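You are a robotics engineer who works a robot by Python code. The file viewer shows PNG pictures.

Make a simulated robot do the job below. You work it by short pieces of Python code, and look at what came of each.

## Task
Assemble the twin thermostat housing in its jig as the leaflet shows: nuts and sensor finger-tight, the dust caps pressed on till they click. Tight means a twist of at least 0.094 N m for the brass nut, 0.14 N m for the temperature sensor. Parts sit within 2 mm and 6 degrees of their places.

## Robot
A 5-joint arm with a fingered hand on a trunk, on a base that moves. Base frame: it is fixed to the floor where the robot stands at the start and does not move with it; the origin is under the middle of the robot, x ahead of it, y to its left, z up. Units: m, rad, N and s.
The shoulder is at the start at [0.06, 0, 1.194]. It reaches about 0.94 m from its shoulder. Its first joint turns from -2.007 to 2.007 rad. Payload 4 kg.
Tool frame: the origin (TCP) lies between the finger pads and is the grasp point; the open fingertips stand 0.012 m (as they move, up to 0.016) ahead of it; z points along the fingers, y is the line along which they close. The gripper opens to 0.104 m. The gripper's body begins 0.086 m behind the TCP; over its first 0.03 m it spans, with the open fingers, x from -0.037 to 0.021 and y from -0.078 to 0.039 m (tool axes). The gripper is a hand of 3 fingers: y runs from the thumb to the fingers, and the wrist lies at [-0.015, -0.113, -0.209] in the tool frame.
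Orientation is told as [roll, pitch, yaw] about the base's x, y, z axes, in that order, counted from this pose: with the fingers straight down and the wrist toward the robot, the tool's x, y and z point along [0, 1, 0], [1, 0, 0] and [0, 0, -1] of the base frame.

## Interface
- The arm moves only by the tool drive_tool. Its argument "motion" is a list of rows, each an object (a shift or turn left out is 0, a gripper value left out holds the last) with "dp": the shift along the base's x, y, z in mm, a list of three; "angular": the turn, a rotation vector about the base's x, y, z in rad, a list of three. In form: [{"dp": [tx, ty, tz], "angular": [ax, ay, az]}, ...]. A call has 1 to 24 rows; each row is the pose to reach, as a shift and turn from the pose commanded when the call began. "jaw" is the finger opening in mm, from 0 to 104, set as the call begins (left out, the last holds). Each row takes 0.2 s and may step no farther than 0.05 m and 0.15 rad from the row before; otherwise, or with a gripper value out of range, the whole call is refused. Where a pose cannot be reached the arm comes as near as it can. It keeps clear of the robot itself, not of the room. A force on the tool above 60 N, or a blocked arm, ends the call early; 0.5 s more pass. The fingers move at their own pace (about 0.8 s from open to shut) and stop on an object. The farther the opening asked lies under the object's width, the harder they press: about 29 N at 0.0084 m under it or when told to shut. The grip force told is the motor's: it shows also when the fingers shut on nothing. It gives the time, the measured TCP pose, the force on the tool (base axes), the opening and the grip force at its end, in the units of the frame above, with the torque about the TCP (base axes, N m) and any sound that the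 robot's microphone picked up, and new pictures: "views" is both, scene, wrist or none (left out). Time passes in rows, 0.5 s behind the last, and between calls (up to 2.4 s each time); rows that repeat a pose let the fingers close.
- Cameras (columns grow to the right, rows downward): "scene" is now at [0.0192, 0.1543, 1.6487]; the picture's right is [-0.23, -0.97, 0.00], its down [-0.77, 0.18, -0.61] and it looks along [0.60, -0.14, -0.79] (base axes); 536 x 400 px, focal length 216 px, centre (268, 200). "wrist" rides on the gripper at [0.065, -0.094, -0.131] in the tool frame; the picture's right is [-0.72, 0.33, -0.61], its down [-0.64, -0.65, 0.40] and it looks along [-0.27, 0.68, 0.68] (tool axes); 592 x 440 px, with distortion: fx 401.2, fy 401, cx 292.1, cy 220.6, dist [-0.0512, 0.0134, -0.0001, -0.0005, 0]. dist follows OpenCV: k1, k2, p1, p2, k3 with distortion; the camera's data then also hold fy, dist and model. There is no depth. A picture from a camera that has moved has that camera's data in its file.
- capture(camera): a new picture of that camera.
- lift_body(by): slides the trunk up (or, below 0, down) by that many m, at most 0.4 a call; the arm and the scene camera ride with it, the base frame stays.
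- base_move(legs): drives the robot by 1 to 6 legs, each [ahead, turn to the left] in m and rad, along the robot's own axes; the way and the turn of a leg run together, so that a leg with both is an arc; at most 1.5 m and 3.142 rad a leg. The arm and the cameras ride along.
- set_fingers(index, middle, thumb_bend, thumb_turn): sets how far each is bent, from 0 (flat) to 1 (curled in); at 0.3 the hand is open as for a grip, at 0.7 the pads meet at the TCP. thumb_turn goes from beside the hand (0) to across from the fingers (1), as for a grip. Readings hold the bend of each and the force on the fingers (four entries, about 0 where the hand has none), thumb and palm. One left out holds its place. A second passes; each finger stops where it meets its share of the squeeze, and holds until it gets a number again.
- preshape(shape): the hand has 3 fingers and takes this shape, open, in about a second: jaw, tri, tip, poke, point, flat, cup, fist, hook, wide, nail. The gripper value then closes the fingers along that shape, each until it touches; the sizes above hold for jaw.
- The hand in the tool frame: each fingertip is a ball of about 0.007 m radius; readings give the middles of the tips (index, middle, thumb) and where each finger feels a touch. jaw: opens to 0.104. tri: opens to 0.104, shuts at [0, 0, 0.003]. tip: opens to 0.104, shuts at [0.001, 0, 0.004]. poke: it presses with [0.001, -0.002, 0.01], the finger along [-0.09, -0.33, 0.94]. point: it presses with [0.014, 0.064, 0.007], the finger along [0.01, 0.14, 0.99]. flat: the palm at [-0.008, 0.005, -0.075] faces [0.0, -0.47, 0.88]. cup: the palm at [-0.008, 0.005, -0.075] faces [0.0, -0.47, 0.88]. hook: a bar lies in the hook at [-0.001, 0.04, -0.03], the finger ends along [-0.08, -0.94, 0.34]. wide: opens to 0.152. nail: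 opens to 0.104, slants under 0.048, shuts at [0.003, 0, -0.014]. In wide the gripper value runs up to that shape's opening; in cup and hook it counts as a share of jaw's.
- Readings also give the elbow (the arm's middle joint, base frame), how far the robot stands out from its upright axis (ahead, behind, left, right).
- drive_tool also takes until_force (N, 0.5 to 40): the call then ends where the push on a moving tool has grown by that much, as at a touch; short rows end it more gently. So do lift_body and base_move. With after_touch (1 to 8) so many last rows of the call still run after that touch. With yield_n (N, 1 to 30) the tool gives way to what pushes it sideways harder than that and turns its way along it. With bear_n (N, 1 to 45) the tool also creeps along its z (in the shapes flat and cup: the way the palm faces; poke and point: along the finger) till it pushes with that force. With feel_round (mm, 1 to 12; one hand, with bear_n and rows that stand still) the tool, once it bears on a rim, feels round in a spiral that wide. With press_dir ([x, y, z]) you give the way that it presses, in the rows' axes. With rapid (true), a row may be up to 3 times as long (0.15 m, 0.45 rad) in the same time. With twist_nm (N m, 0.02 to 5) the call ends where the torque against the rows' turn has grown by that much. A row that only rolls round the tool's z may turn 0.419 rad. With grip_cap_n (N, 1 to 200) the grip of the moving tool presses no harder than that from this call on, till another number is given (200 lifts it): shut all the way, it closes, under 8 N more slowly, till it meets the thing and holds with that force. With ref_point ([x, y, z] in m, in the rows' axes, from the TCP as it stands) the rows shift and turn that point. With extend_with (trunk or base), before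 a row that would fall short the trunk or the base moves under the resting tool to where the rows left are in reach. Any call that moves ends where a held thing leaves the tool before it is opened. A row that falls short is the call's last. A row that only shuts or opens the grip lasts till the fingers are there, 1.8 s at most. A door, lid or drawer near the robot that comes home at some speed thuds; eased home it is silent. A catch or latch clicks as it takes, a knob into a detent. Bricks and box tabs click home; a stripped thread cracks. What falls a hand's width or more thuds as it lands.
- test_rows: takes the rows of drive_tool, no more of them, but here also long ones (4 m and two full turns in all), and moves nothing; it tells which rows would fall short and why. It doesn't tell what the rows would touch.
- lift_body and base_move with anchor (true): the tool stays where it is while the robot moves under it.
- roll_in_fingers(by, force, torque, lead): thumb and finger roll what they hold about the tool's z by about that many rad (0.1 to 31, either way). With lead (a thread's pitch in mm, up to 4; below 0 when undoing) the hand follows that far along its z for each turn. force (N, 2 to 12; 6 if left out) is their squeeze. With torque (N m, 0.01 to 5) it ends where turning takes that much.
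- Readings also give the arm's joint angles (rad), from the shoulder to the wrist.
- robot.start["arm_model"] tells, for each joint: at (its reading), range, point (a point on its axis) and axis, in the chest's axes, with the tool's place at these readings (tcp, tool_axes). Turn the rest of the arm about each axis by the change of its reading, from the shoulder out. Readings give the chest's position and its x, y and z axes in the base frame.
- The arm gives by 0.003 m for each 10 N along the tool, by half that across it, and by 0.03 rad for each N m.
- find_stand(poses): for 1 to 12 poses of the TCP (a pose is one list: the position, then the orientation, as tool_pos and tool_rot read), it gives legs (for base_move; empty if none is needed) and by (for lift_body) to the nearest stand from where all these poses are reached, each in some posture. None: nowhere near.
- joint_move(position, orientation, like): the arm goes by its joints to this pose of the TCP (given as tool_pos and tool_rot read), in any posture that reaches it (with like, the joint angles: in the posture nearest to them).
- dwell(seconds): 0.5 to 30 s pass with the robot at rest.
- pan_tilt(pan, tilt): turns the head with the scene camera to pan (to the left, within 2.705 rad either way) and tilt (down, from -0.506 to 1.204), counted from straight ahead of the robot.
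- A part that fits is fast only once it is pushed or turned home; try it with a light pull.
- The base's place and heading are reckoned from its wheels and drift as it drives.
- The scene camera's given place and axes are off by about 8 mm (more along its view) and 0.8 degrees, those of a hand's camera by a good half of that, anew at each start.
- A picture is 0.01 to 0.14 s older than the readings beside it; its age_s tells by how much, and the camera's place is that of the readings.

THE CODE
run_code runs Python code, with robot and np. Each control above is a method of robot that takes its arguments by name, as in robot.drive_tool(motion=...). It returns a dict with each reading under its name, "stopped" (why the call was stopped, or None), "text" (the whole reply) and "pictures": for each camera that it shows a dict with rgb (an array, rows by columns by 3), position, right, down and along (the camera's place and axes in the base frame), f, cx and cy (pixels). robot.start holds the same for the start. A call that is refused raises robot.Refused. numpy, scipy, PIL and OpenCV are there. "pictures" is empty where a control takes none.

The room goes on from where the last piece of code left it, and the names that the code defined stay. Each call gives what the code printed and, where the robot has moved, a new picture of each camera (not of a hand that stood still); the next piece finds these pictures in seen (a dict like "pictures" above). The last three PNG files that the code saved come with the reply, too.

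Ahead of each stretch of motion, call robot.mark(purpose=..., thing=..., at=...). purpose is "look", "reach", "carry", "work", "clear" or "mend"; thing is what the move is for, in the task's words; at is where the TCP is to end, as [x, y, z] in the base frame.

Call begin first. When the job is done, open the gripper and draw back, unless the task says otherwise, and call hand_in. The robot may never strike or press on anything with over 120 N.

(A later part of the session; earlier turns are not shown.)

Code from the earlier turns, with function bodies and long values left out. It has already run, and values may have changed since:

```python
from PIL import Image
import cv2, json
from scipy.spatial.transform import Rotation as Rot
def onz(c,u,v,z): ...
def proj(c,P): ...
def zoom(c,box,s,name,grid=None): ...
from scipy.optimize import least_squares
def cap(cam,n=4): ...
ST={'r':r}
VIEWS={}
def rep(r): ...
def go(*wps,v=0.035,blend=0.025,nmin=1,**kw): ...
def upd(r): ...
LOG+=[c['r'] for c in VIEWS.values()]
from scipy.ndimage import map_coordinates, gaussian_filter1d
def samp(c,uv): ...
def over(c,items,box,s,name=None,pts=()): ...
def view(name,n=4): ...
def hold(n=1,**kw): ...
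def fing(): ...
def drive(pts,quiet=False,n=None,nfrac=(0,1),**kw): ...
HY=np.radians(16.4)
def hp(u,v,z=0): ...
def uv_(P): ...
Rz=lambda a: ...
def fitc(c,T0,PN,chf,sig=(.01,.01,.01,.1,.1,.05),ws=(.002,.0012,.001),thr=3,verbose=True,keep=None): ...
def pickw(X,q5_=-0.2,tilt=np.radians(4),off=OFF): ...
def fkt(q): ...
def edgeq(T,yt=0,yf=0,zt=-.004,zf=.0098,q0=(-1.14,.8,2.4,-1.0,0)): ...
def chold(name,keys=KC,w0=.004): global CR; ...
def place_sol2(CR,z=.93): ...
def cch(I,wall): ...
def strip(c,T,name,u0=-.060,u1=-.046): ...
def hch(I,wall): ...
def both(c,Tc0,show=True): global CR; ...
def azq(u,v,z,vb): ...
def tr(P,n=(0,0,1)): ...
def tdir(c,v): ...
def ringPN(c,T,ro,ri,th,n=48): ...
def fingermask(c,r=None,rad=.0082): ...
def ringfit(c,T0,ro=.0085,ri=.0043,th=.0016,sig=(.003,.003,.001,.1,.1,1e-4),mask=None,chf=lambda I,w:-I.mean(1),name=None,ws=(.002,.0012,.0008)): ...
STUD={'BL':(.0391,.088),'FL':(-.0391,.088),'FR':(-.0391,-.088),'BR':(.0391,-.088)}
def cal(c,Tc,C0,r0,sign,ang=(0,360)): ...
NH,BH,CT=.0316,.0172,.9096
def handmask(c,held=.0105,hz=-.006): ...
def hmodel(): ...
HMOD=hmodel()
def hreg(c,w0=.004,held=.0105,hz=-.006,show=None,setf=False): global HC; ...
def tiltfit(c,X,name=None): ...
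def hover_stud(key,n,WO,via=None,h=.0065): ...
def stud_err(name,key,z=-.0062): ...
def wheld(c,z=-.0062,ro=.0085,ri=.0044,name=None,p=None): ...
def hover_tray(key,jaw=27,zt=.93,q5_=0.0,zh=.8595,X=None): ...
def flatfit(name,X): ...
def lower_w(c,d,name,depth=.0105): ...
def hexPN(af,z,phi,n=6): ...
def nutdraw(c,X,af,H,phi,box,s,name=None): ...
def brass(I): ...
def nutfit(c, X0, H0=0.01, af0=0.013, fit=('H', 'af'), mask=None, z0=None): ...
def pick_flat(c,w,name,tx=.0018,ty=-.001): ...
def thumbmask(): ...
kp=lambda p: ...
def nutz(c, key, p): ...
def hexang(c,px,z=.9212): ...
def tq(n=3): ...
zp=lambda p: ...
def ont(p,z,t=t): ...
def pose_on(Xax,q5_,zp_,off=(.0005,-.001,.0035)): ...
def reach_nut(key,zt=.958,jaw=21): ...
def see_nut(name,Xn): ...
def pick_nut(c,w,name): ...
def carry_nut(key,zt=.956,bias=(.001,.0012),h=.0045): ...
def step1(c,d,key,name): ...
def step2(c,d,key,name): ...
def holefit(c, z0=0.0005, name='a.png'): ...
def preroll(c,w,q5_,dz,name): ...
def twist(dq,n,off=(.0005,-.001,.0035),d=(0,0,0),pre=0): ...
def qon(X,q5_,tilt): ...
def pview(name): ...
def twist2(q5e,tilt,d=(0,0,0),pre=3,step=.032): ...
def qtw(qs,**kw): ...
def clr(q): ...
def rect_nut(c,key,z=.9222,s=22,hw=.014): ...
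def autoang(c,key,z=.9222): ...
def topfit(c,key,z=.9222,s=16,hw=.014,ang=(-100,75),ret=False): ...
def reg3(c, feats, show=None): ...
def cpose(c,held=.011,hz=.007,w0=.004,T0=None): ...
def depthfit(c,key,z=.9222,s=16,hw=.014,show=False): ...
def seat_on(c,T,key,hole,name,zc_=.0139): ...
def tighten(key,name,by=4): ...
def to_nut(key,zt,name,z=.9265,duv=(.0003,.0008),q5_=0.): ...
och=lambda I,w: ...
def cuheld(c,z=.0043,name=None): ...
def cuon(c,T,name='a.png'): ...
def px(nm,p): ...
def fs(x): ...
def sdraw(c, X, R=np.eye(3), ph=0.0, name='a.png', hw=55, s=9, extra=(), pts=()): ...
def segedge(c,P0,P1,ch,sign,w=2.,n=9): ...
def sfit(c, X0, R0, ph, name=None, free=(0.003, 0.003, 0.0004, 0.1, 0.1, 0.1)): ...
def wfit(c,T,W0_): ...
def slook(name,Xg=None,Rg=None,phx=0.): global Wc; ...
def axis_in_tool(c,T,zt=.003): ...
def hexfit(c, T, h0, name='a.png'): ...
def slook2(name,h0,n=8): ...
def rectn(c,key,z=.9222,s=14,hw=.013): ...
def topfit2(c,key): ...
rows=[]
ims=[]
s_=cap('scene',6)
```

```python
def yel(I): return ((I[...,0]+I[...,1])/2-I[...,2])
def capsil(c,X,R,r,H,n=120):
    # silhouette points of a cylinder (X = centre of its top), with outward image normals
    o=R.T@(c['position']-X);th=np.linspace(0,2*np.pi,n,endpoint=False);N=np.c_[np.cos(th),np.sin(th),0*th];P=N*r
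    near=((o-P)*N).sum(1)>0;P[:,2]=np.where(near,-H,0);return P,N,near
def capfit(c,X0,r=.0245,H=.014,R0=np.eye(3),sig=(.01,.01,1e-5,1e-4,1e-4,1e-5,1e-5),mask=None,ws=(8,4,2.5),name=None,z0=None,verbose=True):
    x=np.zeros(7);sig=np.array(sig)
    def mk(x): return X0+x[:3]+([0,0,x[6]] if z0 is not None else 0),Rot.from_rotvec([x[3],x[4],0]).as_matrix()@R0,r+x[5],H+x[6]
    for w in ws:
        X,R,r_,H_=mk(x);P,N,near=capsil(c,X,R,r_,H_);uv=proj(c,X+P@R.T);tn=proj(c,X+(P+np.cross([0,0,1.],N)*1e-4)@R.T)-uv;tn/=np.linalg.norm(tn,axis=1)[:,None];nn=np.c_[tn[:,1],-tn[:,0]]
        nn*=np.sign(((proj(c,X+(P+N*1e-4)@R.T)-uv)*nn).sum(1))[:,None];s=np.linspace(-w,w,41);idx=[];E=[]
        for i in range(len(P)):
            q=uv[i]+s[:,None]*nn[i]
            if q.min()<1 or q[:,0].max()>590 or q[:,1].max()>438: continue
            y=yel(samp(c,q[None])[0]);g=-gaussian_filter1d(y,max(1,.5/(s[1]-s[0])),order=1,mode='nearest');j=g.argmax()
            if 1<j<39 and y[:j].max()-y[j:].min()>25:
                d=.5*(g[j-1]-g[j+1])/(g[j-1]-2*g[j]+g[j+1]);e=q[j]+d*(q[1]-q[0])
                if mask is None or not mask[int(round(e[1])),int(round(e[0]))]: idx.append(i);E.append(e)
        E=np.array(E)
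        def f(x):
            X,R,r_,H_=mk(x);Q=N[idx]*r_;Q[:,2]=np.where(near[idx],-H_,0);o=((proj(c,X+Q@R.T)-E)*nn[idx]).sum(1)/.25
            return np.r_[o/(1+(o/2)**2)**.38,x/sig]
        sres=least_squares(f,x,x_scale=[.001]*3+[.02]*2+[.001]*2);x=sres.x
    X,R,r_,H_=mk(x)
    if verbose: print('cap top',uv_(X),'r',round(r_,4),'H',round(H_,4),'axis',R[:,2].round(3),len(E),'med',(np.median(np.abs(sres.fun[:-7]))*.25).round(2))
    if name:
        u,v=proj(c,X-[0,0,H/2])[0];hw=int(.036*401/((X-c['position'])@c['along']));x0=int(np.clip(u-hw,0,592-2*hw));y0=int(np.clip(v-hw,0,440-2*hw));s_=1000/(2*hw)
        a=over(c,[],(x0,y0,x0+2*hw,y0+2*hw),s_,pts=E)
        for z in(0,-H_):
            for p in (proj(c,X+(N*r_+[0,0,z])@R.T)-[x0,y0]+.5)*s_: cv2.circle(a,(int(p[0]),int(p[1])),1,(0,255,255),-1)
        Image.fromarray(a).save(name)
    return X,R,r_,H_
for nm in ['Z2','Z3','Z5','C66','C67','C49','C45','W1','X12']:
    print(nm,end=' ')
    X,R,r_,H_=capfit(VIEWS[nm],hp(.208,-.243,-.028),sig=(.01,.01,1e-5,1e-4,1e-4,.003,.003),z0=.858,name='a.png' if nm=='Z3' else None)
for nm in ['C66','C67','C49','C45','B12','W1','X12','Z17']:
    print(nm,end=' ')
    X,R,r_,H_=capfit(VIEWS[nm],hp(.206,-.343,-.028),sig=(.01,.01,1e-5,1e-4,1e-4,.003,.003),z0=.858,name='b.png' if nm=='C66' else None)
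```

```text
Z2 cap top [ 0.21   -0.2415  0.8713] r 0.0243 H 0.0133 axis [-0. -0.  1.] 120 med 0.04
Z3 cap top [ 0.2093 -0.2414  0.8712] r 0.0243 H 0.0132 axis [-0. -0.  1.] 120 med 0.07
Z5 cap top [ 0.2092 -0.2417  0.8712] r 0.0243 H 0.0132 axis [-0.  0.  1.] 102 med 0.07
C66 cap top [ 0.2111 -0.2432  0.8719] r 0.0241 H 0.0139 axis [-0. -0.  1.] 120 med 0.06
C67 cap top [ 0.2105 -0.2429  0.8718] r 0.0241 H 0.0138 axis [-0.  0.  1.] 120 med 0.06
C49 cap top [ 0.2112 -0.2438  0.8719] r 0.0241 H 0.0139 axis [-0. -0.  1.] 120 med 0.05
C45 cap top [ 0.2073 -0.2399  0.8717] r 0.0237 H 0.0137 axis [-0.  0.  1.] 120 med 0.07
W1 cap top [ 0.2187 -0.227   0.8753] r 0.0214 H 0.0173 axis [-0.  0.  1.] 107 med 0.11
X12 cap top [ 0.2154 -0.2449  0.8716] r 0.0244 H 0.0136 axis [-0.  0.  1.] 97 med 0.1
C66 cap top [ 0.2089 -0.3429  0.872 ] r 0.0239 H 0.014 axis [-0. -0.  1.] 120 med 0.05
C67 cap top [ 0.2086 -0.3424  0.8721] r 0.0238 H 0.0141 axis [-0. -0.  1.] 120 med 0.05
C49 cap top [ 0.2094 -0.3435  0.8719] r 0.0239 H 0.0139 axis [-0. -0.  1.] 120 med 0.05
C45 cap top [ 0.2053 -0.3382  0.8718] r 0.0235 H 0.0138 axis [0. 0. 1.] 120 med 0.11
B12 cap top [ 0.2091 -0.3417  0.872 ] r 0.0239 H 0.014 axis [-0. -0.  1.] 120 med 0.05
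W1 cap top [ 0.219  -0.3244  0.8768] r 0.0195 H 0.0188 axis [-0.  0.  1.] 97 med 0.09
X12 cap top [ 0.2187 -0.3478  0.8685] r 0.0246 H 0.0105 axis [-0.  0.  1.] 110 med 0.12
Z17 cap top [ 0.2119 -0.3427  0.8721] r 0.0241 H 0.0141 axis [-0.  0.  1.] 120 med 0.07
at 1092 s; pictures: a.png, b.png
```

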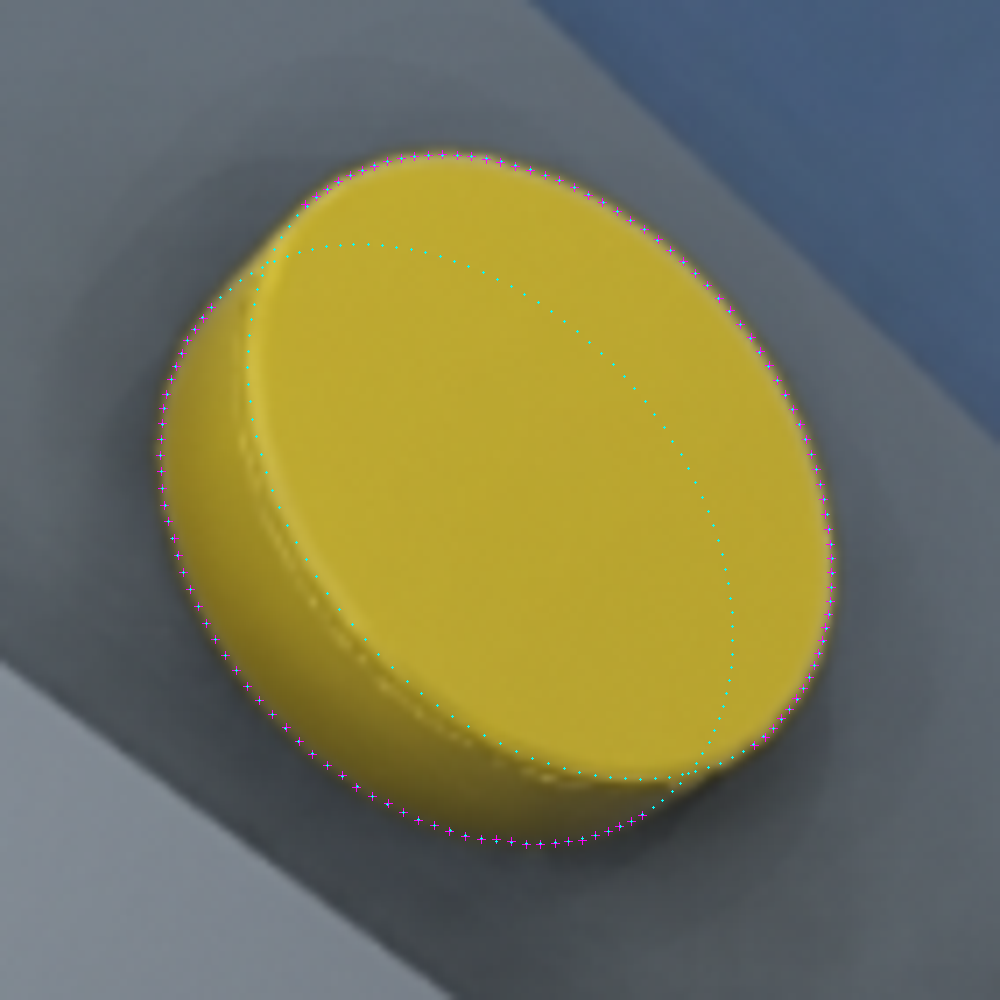

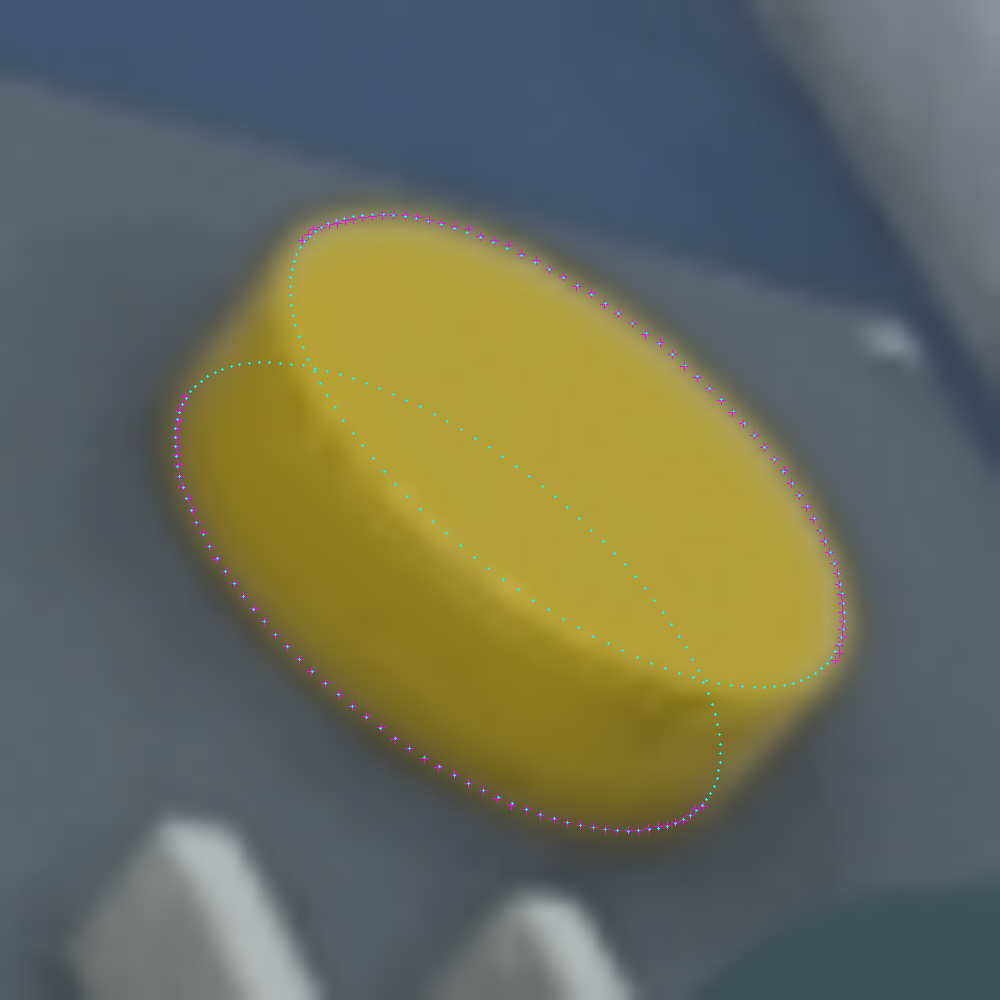

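```python
for sh in('jaw','tri'):
  for lo,hi in((.015,.03),(.03,.04),(.04,.05),(.05,.06),(.06,.075),(.075,.11)):
    for grip in (0,1):
        S=[np.array(l['fingertips']) for l in LOG if l.get('shape')==sh and lo<l['finger_gap']<=hi and (l['grasp_force']>2)==grip]
        if S: print(sh,lo,hi,grip,len(S),np.mean(S,0).round(4).tolist())
CAPS={1:hp(.2095,-.2417,0)[:2],2:hp(.2080,-.3415,0)[:2]}
for k,X in list(CAPS.items())+[('L',hp(0,.046,0)[:2]),('R',hp(0,-.046,0)[:2])]:
    P_,n_,q_=pickw(np.r_[X,.868 if k in CAPS else .95],q5_=0.,tilt=0.,off=np.array([-.0013,0,.005]));R_=fkt(q_)[1];print(k,P_,q_,'az bench',np.degrees(np.arctan2(R_[1,1],R_[0,1])-HY))
c_=VIEWS['C66'];X=hp(.16,-.32,-.03);u,v=proj(c_,X)[0];print(u,v);zoom(c_,(330,50,470,190),8,'a.png',grid=10)
c_=VIEWS['Z17'];zoom(c_,(150,0,330,180),6,'b.png',grid=10)
```

```text
jaw 0.015 0.03 0 5 [[0.0062, 0.0216, 0.0038], [-0.0115, 0.0219, 0.0039], [0.0001, -0.0225, 0.0024]]
jaw 0.015 0.03 1 10 [[0.0059, 0.0185, 0.0029], [-0.011, 0.0163, 0.0031], [0.0005, -0.0162, 0.0018]]
jaw 0.03 0.04 0 4 [[0.0058, 0.0244, 0.0036], [-0.0112, 0.0245, 0.0036], [0.0002, -0.0258, 0.0031]]
jaw 0.03 0.04 1 3 [[0.0056, 0.0225, 0.0039], [-0.0114, 0.0216, 0.004], [0.0002, -0.0231, 0.0034]]
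jaw 0.04 0.05 0 5 [[0.0061, 0.0291, 0.0039], [-0.0109, 0.0296, 0.0037], [0.0, -0.0307, 0.0032]]
jaw 0.075 0.11 0 5 [[0.0058, 0.0574, 0.0034], [-0.0109, 0.0586, 0.0044], [0.0001, -0.0592, 0.0019]]
1 [ 0.9447 -0.2787  0.873 ] [-0.9572  1.2063  1.0626  0.227   0.    ] az bench -22.873382253554343
2 [ 0.9697 -0.3754  0.873 ] [-0.8386  1.3772  0.7076  0.4109  0.    ] az bench -29.665168280277467
L [ 0.6662 -0.0565  0.955 ] [-1.354   0.4903  2.2568 -0.2512  0.    ] az bench -0.13825543231278234
R [ 0.6907 -0.1452  0.955 ] [-1.1634  0.5004  2.2352 -0.2398  0.    ] az bench -11.05919000544875
410.45713756733153 131.10682080694238
at 1092 s; pictures: a.png, b.png
```

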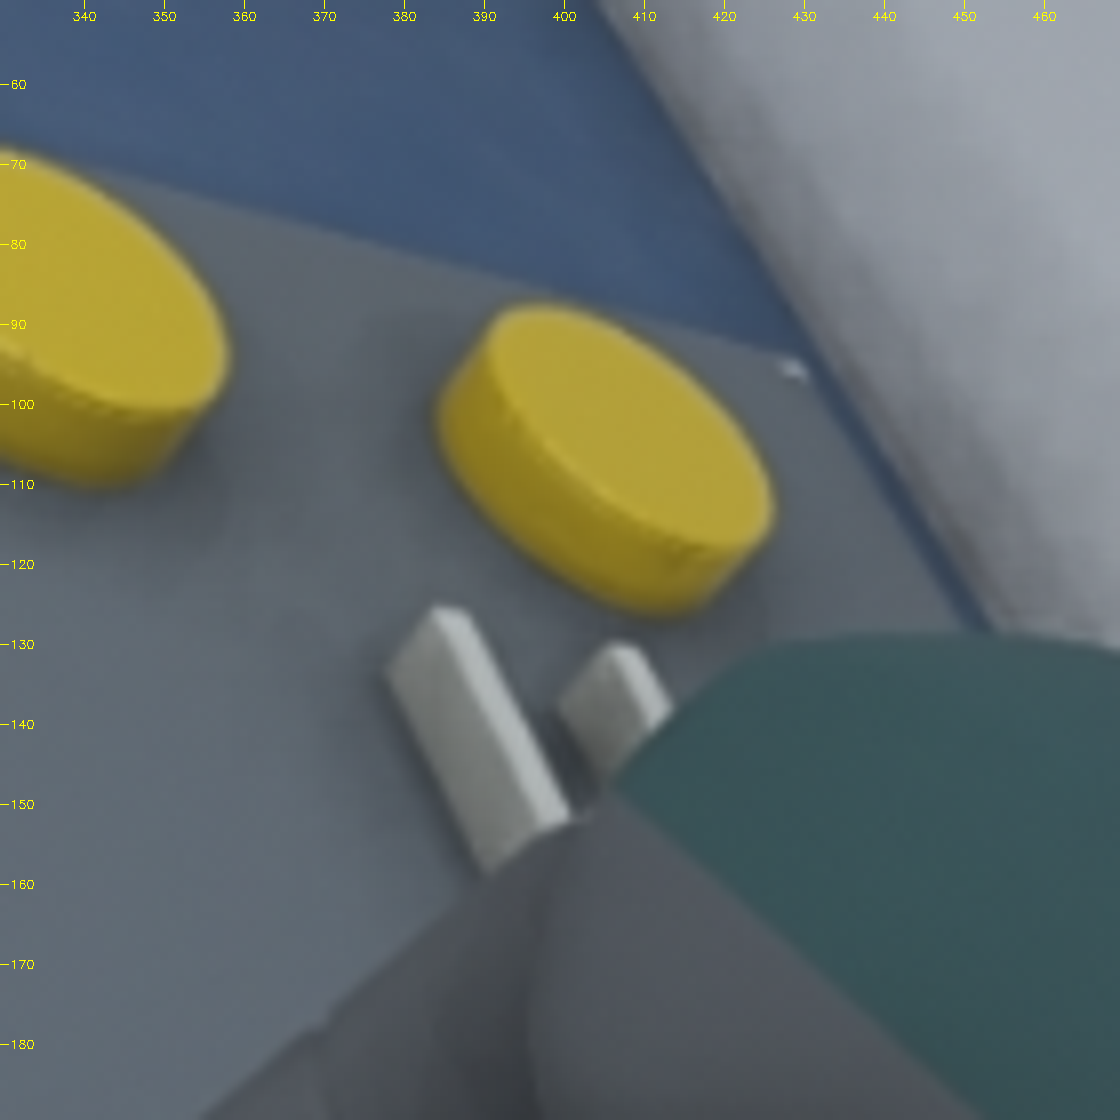

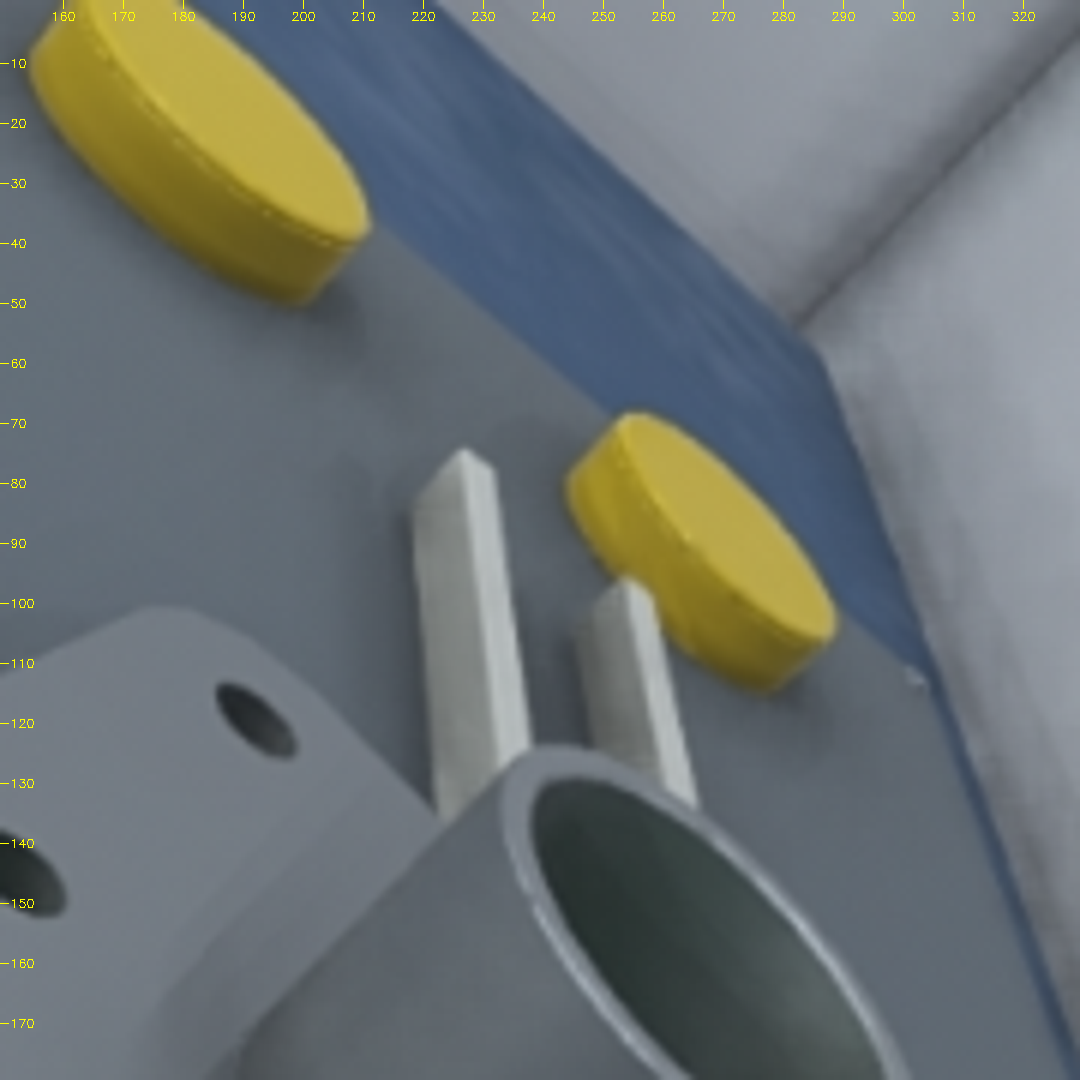

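```python
c_=VIEWS['C66'];print([uv_(onz(c_,*p,.858)) for p in((377.5,133.5),(399,138))],[uv_(onz(c_,*p,.870)) for p in((384,125.5),(406,130))])
THING='dust cap'
CG=np.array([-.0013,-.0005,0.])
Pc,nc,qc=pickw(np.r_[CAPS[1],.872],q5_=0.,tilt=np.radians(-.5),off=CG);print(Pc,qc)
robot.mark(purpose='reach',thing='dust cap',at=Pc.tolist())
a=ST['cmd'].copy();m=a*.55+Pc*.45
r=go(np.r_[a[:2],.955],np.r_[m[:2],.945],v=.028,blend=.02,jaw=24,quiet=True);rep(r)
r=upd(robot.preshape(shape='jaw'));rep(r)
r=go(np.r_[Pc[:2],.925],Pc+[0,0,.018],v=.03,blend=.03,n=nc,nfrac=(0,.7),jaw=62);fing()
c=view('E23');X,R,r_,H_=capfit(c,np.r_[CAPS[1],.8713],r=.0243,H=.0133,mask=fingermask(c),name='a.png');print('in tool',(c['R'].T@(X-c['P'])).round(4))
```

```text
[array([ 0.1611, -0.2836,  0.858 ]), array([ 0.1602, -0.3135,  0.858 ])] [array([ 0.1605, -0.2831,  0.87  ]), array([ 0.1604, -0.3137,  0.87  ])]
[ 0.9452 -0.2788  0.872 ] [-0.9572  1.2064  1.069   0.2116  0.    ]
t 1093.9 P [0.8315, -0.2214, 0.9432] rot [0.0, 0.005, -0.066] F [0.5, -0.1, -0.3] T [0.01, 0.02, 0.0] gap 0.0244 g 0.0 joints allow a turn about the tool's z of: [0.0, 0.0]
t 1094.8 P [0.8313, -0.2215, 0.9432] rot [-0.002, 0.005, -0.065] F [-0.7, 0.3, 0.0] T [-0.02, 0.03, 0.01] gap 0.0952 g 0.0
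t 1097.2 P [0.9436, -0.277, 0.8871] rot [0.0, -0.007, -0.133] F [-0.1, -0.3, 1.2] T [-0.01, -0.01, -0.01] gap 0.0624 g 0.0 joints allow a turn about the tool's z of: [0.0, 0.0]
   fused [ 0.944  -0.2787  0.888 ] err [-1.1  0.1 -2. ]
tips [[0.0049, 0.0371, 0.0039], [-0.0117, 0.0391, 0.0038], [-0.0006, -0.0387, 0.0021]] ff [0.0, 0.1, 0.1, 0.0, 0.0, 0.0] {}
cap top [ 0.2094 -0.2406  0.8713] r 0.0243 H 0.0133 axis [-0.  0.  1.] 109 med 0.09
in tool [-0.0002  0.0001  0.0163]
at 1097 s; pictures: scene, wrist, a.png
```

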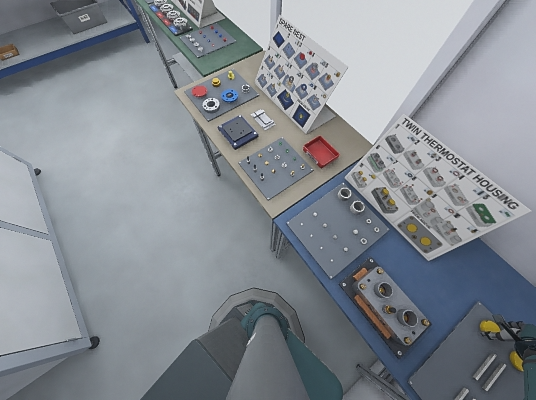

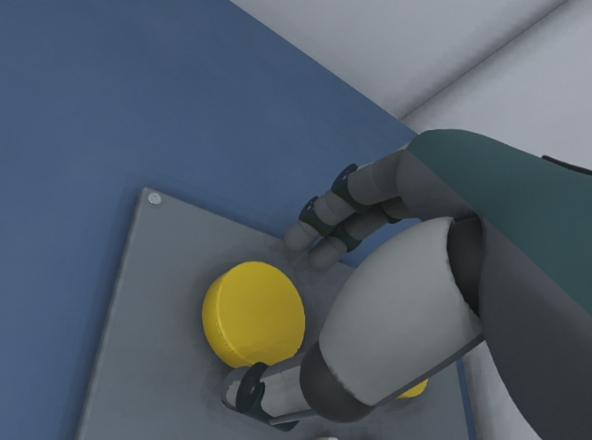

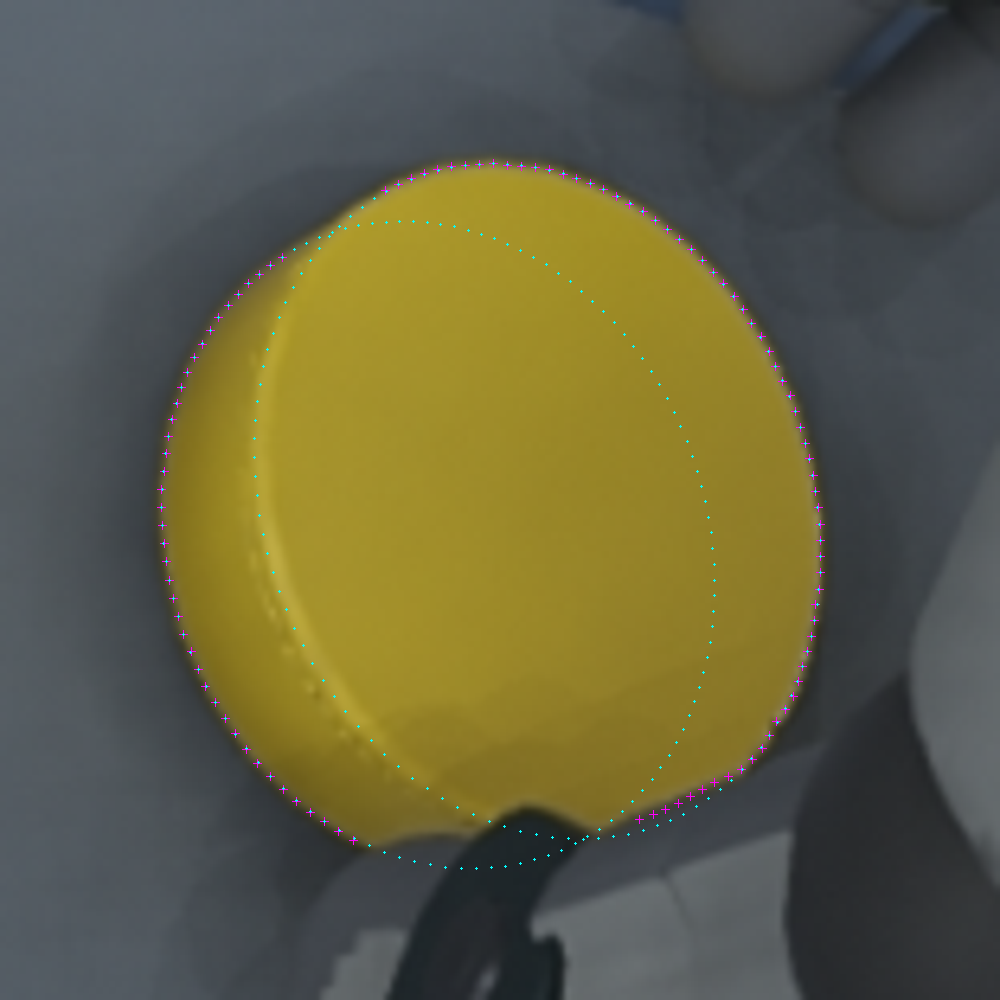

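```python
w=c['R'].T@(X-c['P']);d=c['R']@(w-[-.0013,0,.0006]);print(d);a=ST['cmd'].copy()
r=drive([a+d*[1,1,s] for s in(.35,.7,.9,1)]);fing()
c=view('E24');X,R,r_,H_=capfit(c,X,r=.0243,H=.0133,mask=fingermask(c),name='b.png');w=c['R'].T@(X-c['P']);print('in tool',w.round(4))
if abs(w[0]+.0013)<.0015 and abs(w[1])<.002 and w[2]<.002:
    r=hold(4,jaw=0,grip_cap_n=12,quiet=True);rep(r);fing()
    robot.mark(purpose='carry',thing='dust cap',at=hp(0,.046,.044).tolist())
    a=ST['cmd'].copy();r=drive([a+[0,0,z] for z in(.004,.012,.022)]);fing()
    c=view('E25',6);X,R,r_,H_=capfit(c,c['P']+c['R']@w,r=.0243,H=.0133,sig=(.004,.004,.001,.1,.1,1e-5,1e-5),mask=fingermask(c,rad=.0095),name='a.png');print('in tool',(c['R'].T@(X-c['P'])).round(4))
```

```text
[ 0.0004  0.0011 -0.0157]
t 1098.2 P [0.9446, -0.2771, 0.8732] rot [0.0, -0.008, -0.133] F [0.0, -0.4, 0.7] T [-0.02, 0.0, 0.01] gap 0.0624 g 0.0 joints allow a turn about the tool's z of: [0.0, 0.0]
   fused [ 0.9449 -0.2788  0.8735] err [-0.7 -1.1 -0.8]
tips [[0.0049, 0.0371, 0.0039], [-0.0117, 0.0391, 0.0038], [-0.0006, -0.0387, 0.0021]] ff [0.0, 0.0, 0.0, 0.1, 0.1, 0.0] {}
cap top [ 0.2096 -0.2413  0.8713] r 0.0243 H 0.0133 axis [ 0. -0.  1.] 93 med 0.07
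in tool [-0.001  -0.0006  0.0024]
at 1098 s; pictures: scene, wrist, b.png
```

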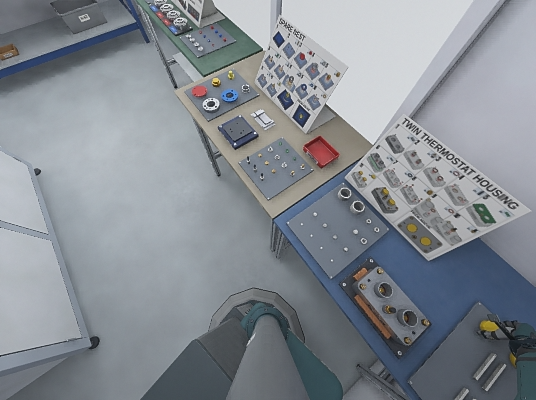

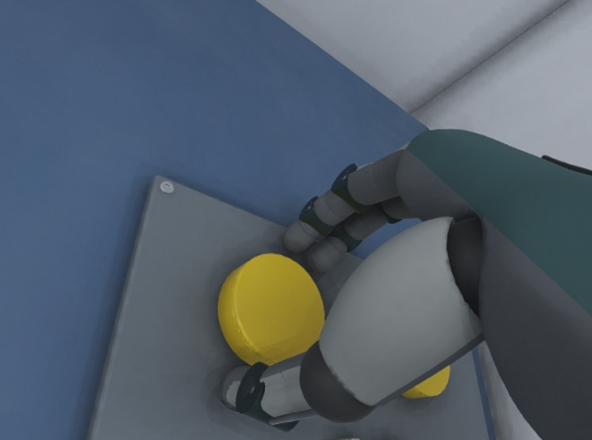

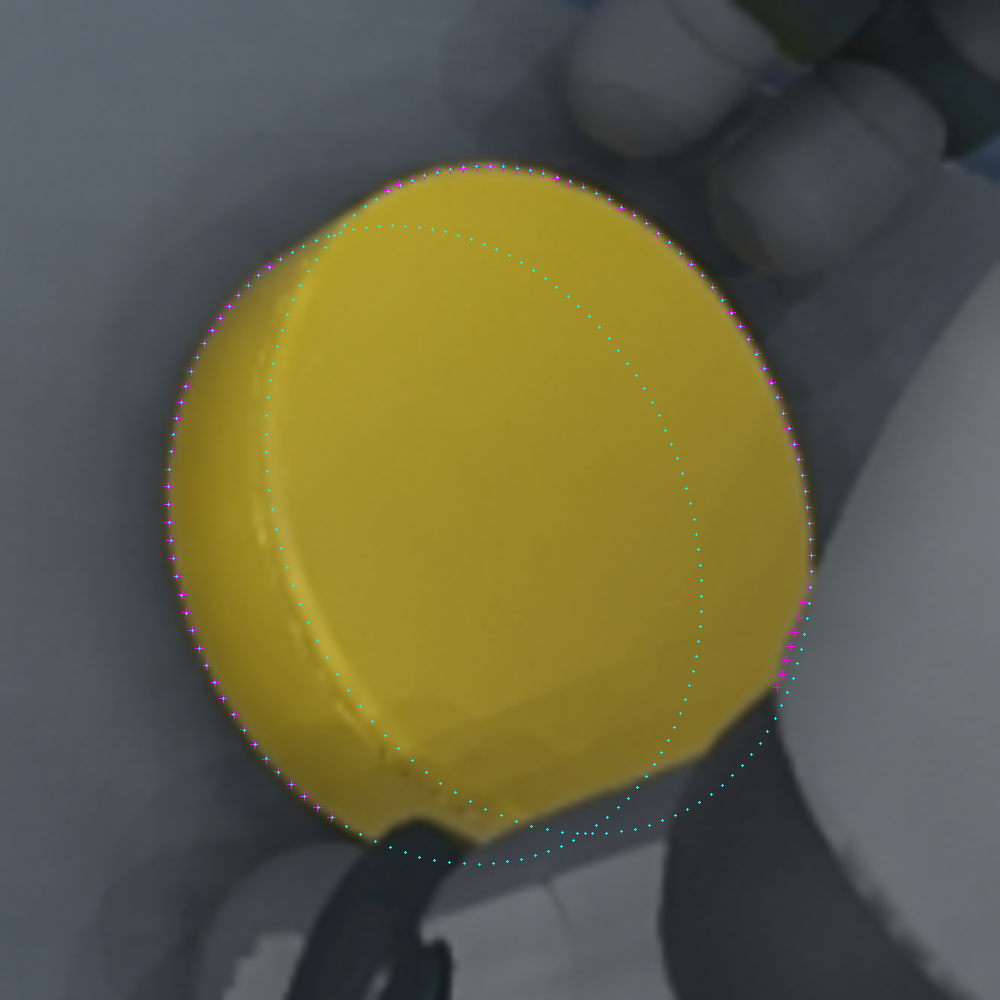

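```python
a=ST['cmd'].copy();r=drive([a+[0,0,-.0012],a+[0,0,-.0022]],until_force=3,quiet=True);rep(r);fing()
r=hold(4,jaw=0,grip_cap_n=12,quiet=True);rep(r);fing()
c=view('E24b');X,R,r_,H_=capfit(c,X,r=.0243,H=.0133,mask=fingermask(c,rad=.0095),name='b.png');w=c['R'].T@(X-c['P']);print('in tool',w.round(4))
if r['finger_gap']>.04 and r['grasp_force']>8:
    robot.mark(purpose='carry',thing='dust cap',at=hp(0,.046,.044).tolist())
    a=ST['cmd'].copy();r=drive([a+[0,0,z] for z in(.004,.012,.022)]);fing()
    c=view('E25',6);X,R,r_,H_=capfit(c,c['P']+c['R']@w,r=.0243,H=.0133,sig=(.004,.004,.001,.1,.1,1e-5,1e-5),mask=fingermask(c,rad=.0095),name='a.png');print('in tool',(c['R'].T@(X-c['P'])).round(4))
```

```text
t 1099.0 P [0.9451, -0.2776, 0.8702] rot [0.0, -0.007, -0.133] F [-0.3, 0.1, 0.4] T [0.0, 0.02, 0.01] gap 0.0624 g 0.1 joints allow a turn about the tool's z of: [0.0, 0.0]
tips [[0.0049, 0.0371, 0.0039], [-0.0117, 0.0391, 0.0038], [-0.0006, -0.0387, 0.0021]] ff [0.1, 0.0, 0.0, 0.1, 0.2, 0.1] {}
t 1100.7 P [0.9451, -0.2775, 0.8704] rot [0.0, -0.007, -0.133] F [0.1, -0.5, 1.2] T [0.01, 0.03, -0.02] gap 0.0401 g 11.2 mean force: [-0.07, -0.03, 0.55] touch: [[0.0046, 0.0213, 0.0039], [-0.0097, 0.0212, 0.0042], [0.0012, -0.0259, 0.0036]] joints allow a turn about the tool's z of: [0.0, 0.0]
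tips [[0.0061, 0.0269, 0.0041], [-0.0108, 0.0254, 0.0041], [0.0001, -0.0309, 0.0027]] ff [8.1, 3.8, 0.0, 0.0, 12.7, 0.0] {'touch': [[0.0046, 0.0213, 0.0039], [-0.0097, 0.0212, 0.0042], [0.0012, -0.0259, 0.0036]]}
cap top [ 0.2086 -0.2412  0.8713] r 0.0243 H 0.0133 axis [-0.  0.  1.] 60 med 0.2
in tool [-0.0019 -0.0008  0.0001]
t 1101.6 P [0.9451, -0.2788, 0.8915] rot [0.0, -0.007, -0.133] F [-0.1, 0.0, 0.1] T [-0.01, 0.02, 0.0] gap 0.0396 g 12.2 touch: [[0.005, 0.0225, 0.0038], [-0.0106, 0.0211, 0.0037], [0.0005, -0.026, 0.0031]] joints allow a turn about the tool's z of: [0.0, 0.0]
   fused [ 0.9451 -0.2794  0.8921] err [-0.5 -1.7 -2. ]
tips [[0.0066, 0.026, 0.004], [-0.0108, 0.0254, 0.0041], [0.0001, -0.0309, 0.0027]] ff [7.9, 3.7, 0.0, 0.0, 11.5, 0.1] {'touch': [[0.005, 0.0225, 0.0038], [-0.0106, 0.0211, 0.0037], [0.0005, -0.026, 0.0031]]}
cap top [ 0.2081 -0.2424  0.8918] r 0.0243 H 0.0133 axis [-0.006  0.015  1.   ] 59 med 0.08
in tool [-0.0017 -0.0014 -0.0002]
at 1102 s; pictures: scene, wrist, b.png, a.png
```

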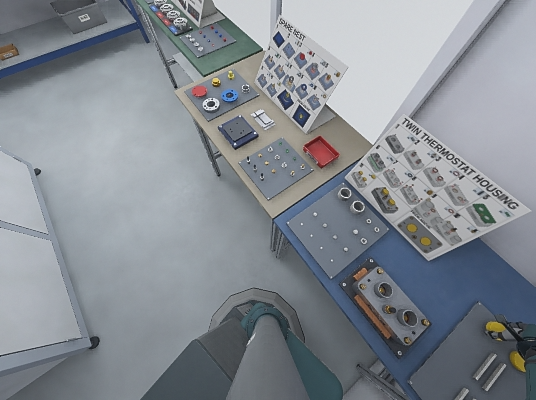

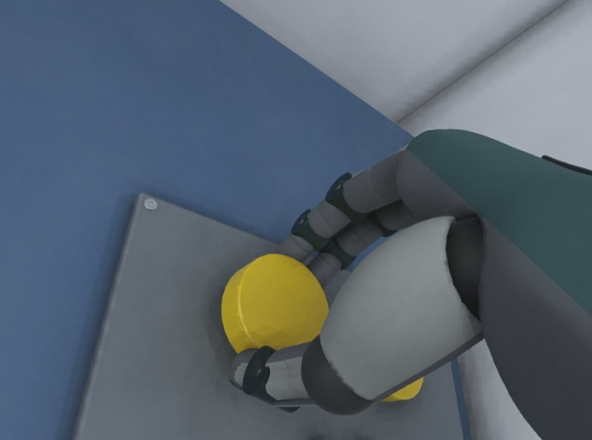

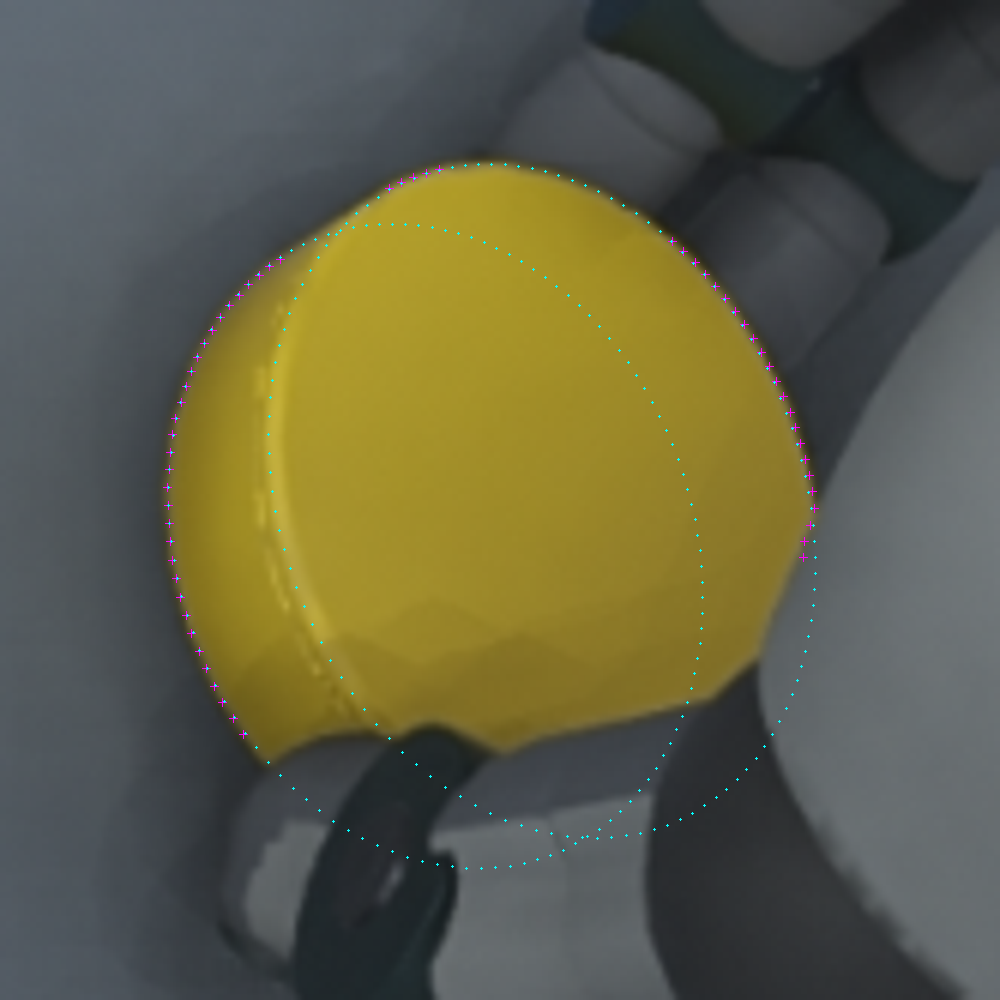

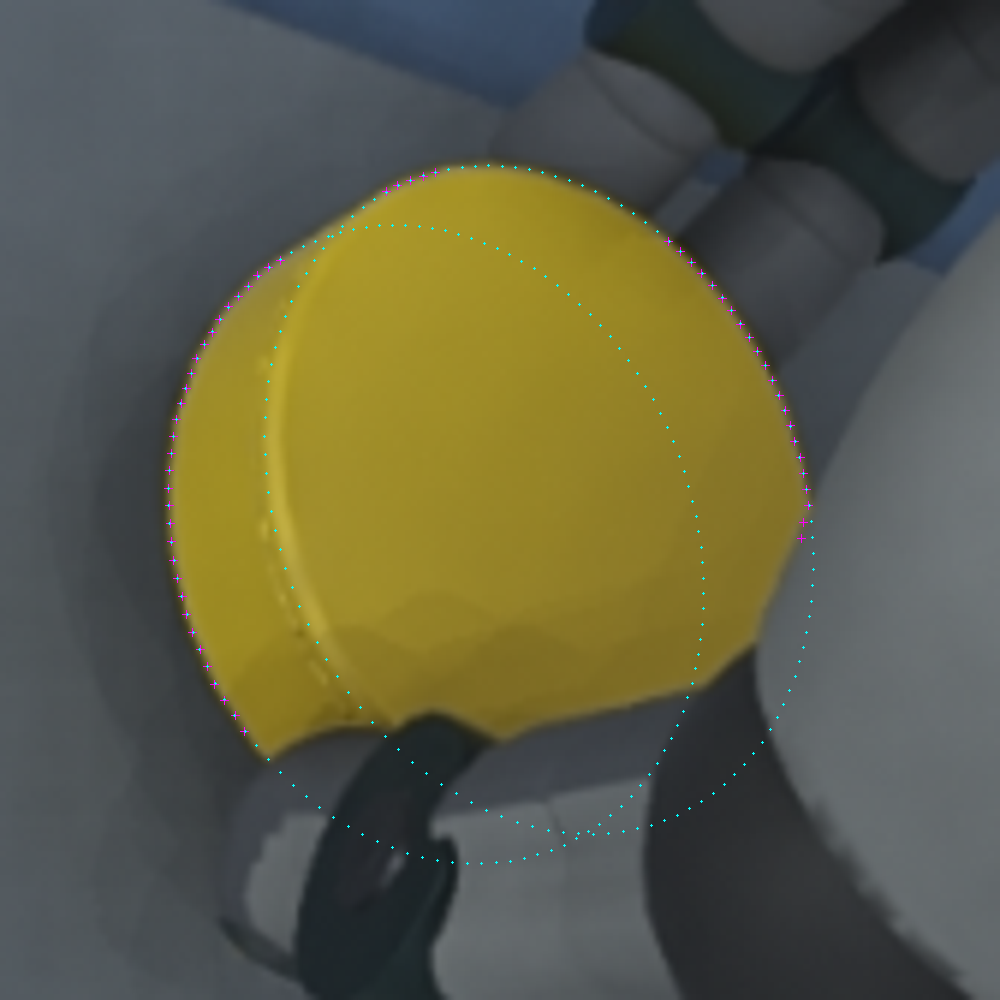

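```python
wC=c['R'].T@(X-c['P']);RC=c['R'].T@R
botT=wC+RC@[0,0,-.0135]
Pp,np_,qp=pickw(hp(.0003,.0468,.0418+.004),q5_=0.,tilt=np.radians(-.5),off=botT);print(Pp,qp)
a=ST['cmd'].copy()
r=go(np.r_[a[:2]*.7+Pp[:2]*.3,.975],np.r_[Pp[:2],.98],Pp,v=.03,blend=.025,n=np_,nfrac=(.2,.75));fing()
def capmask(c,X,R):
    m=np.zeros((440,592),np.uint8);th=np.linspace(0,2*np.pi,40);P=np.vstack([np.c_[.0255*np.cos(th),.0255*np.sin(th),0*th+z] for z in(.001,-.0145)])
    cv2.fillConvexPoly(m,cv2.convexHull(proj(c,X+P@R.T).round().astype(np.int32)),1);return m
def cpose2(c,extra):
    m=np.maximum(handmask(c,.03,.004),extra);m=np.maximum(m,cv2.dilate((yel(c['rgb'])>60).astype(np.uint8),np.ones((5,5),np.uint8)))
    T,E=fitc(c,(hp(0,0,CT-.9),Rz(HY)),HMOD,cch,sig=(.005,.005,.01,.05,.05,.02),ws=(.004,.002,.0012,.0008,.0008),thr=3,keep=lambda p:not m[int(round(p[1])),int(round(p[0]))]);return T,E
def caplook(name,v0,held=True,Xg=None,n=6):
    global wC,RC
    c=view(name,n)
    X,R,_,_=capfit(c,c['P']+c['R']@wC if Xg is None else Xg,r=.0243,H=.0133,R0=c['R']@RC if Xg is None else np.eye(3),sig=(.004,.004,.001,.1,.1,1e-5,1e-5),mask=fingermask(c,rad=.0085),name='b.png')
    if held: wC=c['R'].T@(X-c['P']);RC=c['R'].T@R
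    T,E=cpose2(c,capmask(c,X,R));N=T[0]+T[1]@[0,v0,.0316];B=X+R@[0,0,-.0135]
    print('cap in tool',wC.round(4),'cap bottom - neck top',((B-N)*1000).round(2),'cover',uv_(T[0]),T[1][:,2].round(3))
    g=dict(c);g['rgb']=255*np.clip(c['rgb']/200,0,1)**.8
    over(g,[(N,.022),(N-[0,0,.0316],.022)],(130,200,370,420),5,'a.png',pts=E);return c,T,X,R,N,B
c,T,X,R,N,B=caplook('E26',.046)
```

```text
[ 0.6674 -0.0547  0.9591] [-1.357   0.4813  2.2578 -0.252   0.    ]
t 1105.3 P [0.6666, -0.0549, 0.957] rot [0.004, -0.005, 0.262] F [-0.1, 0.2, -0.4] T [-0.03, 0.01, 0.0] gap 0.0398 g 12.2 touch: [[0.0048, 0.0217, 0.0032], [-0.0098, 0.0207, 0.005], [-0.0001, -0.0251, 0.003]] joints allow a turn about the tool's z of: [0.0, 0.0]
   fused [ 0.6671 -0.0557  0.9579] err [-0.3 -1.  -1.2]
tips [[0.0066, 0.026, 0.004], [-0.0108, 0.0254, 0.0041], [-0.0007, -0.0308, 0.0035]] ff [7.7, 4.1, 0.1, 0.1, 11.6, 0.1] {'touch': [[0.0048, 0.0217, 0.0032], [-0.0098, 0.0207, 0.005], [-0.0001, -0.0251, 0.003]]}
cap top [-0.0007  0.0459  0.9587] r 0.0243 H 0.0133 axis [ 0.    -0.001  1.   ] 62 med 0.07
fitc [-0.17  1.8   0.31] [ 0.56  0.18 -0.32] 35 med px 0.078
cap in tool [-0.002  -0.0015 -0.0006] cap bottom - neck top [-0.78 -1.83  3.18] cover [0.0003 0.0018 0.9099] [ 0.003 -0.01   1.   ]
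at 1105 s; pictures: scene, wrist, b.png, a.png
```

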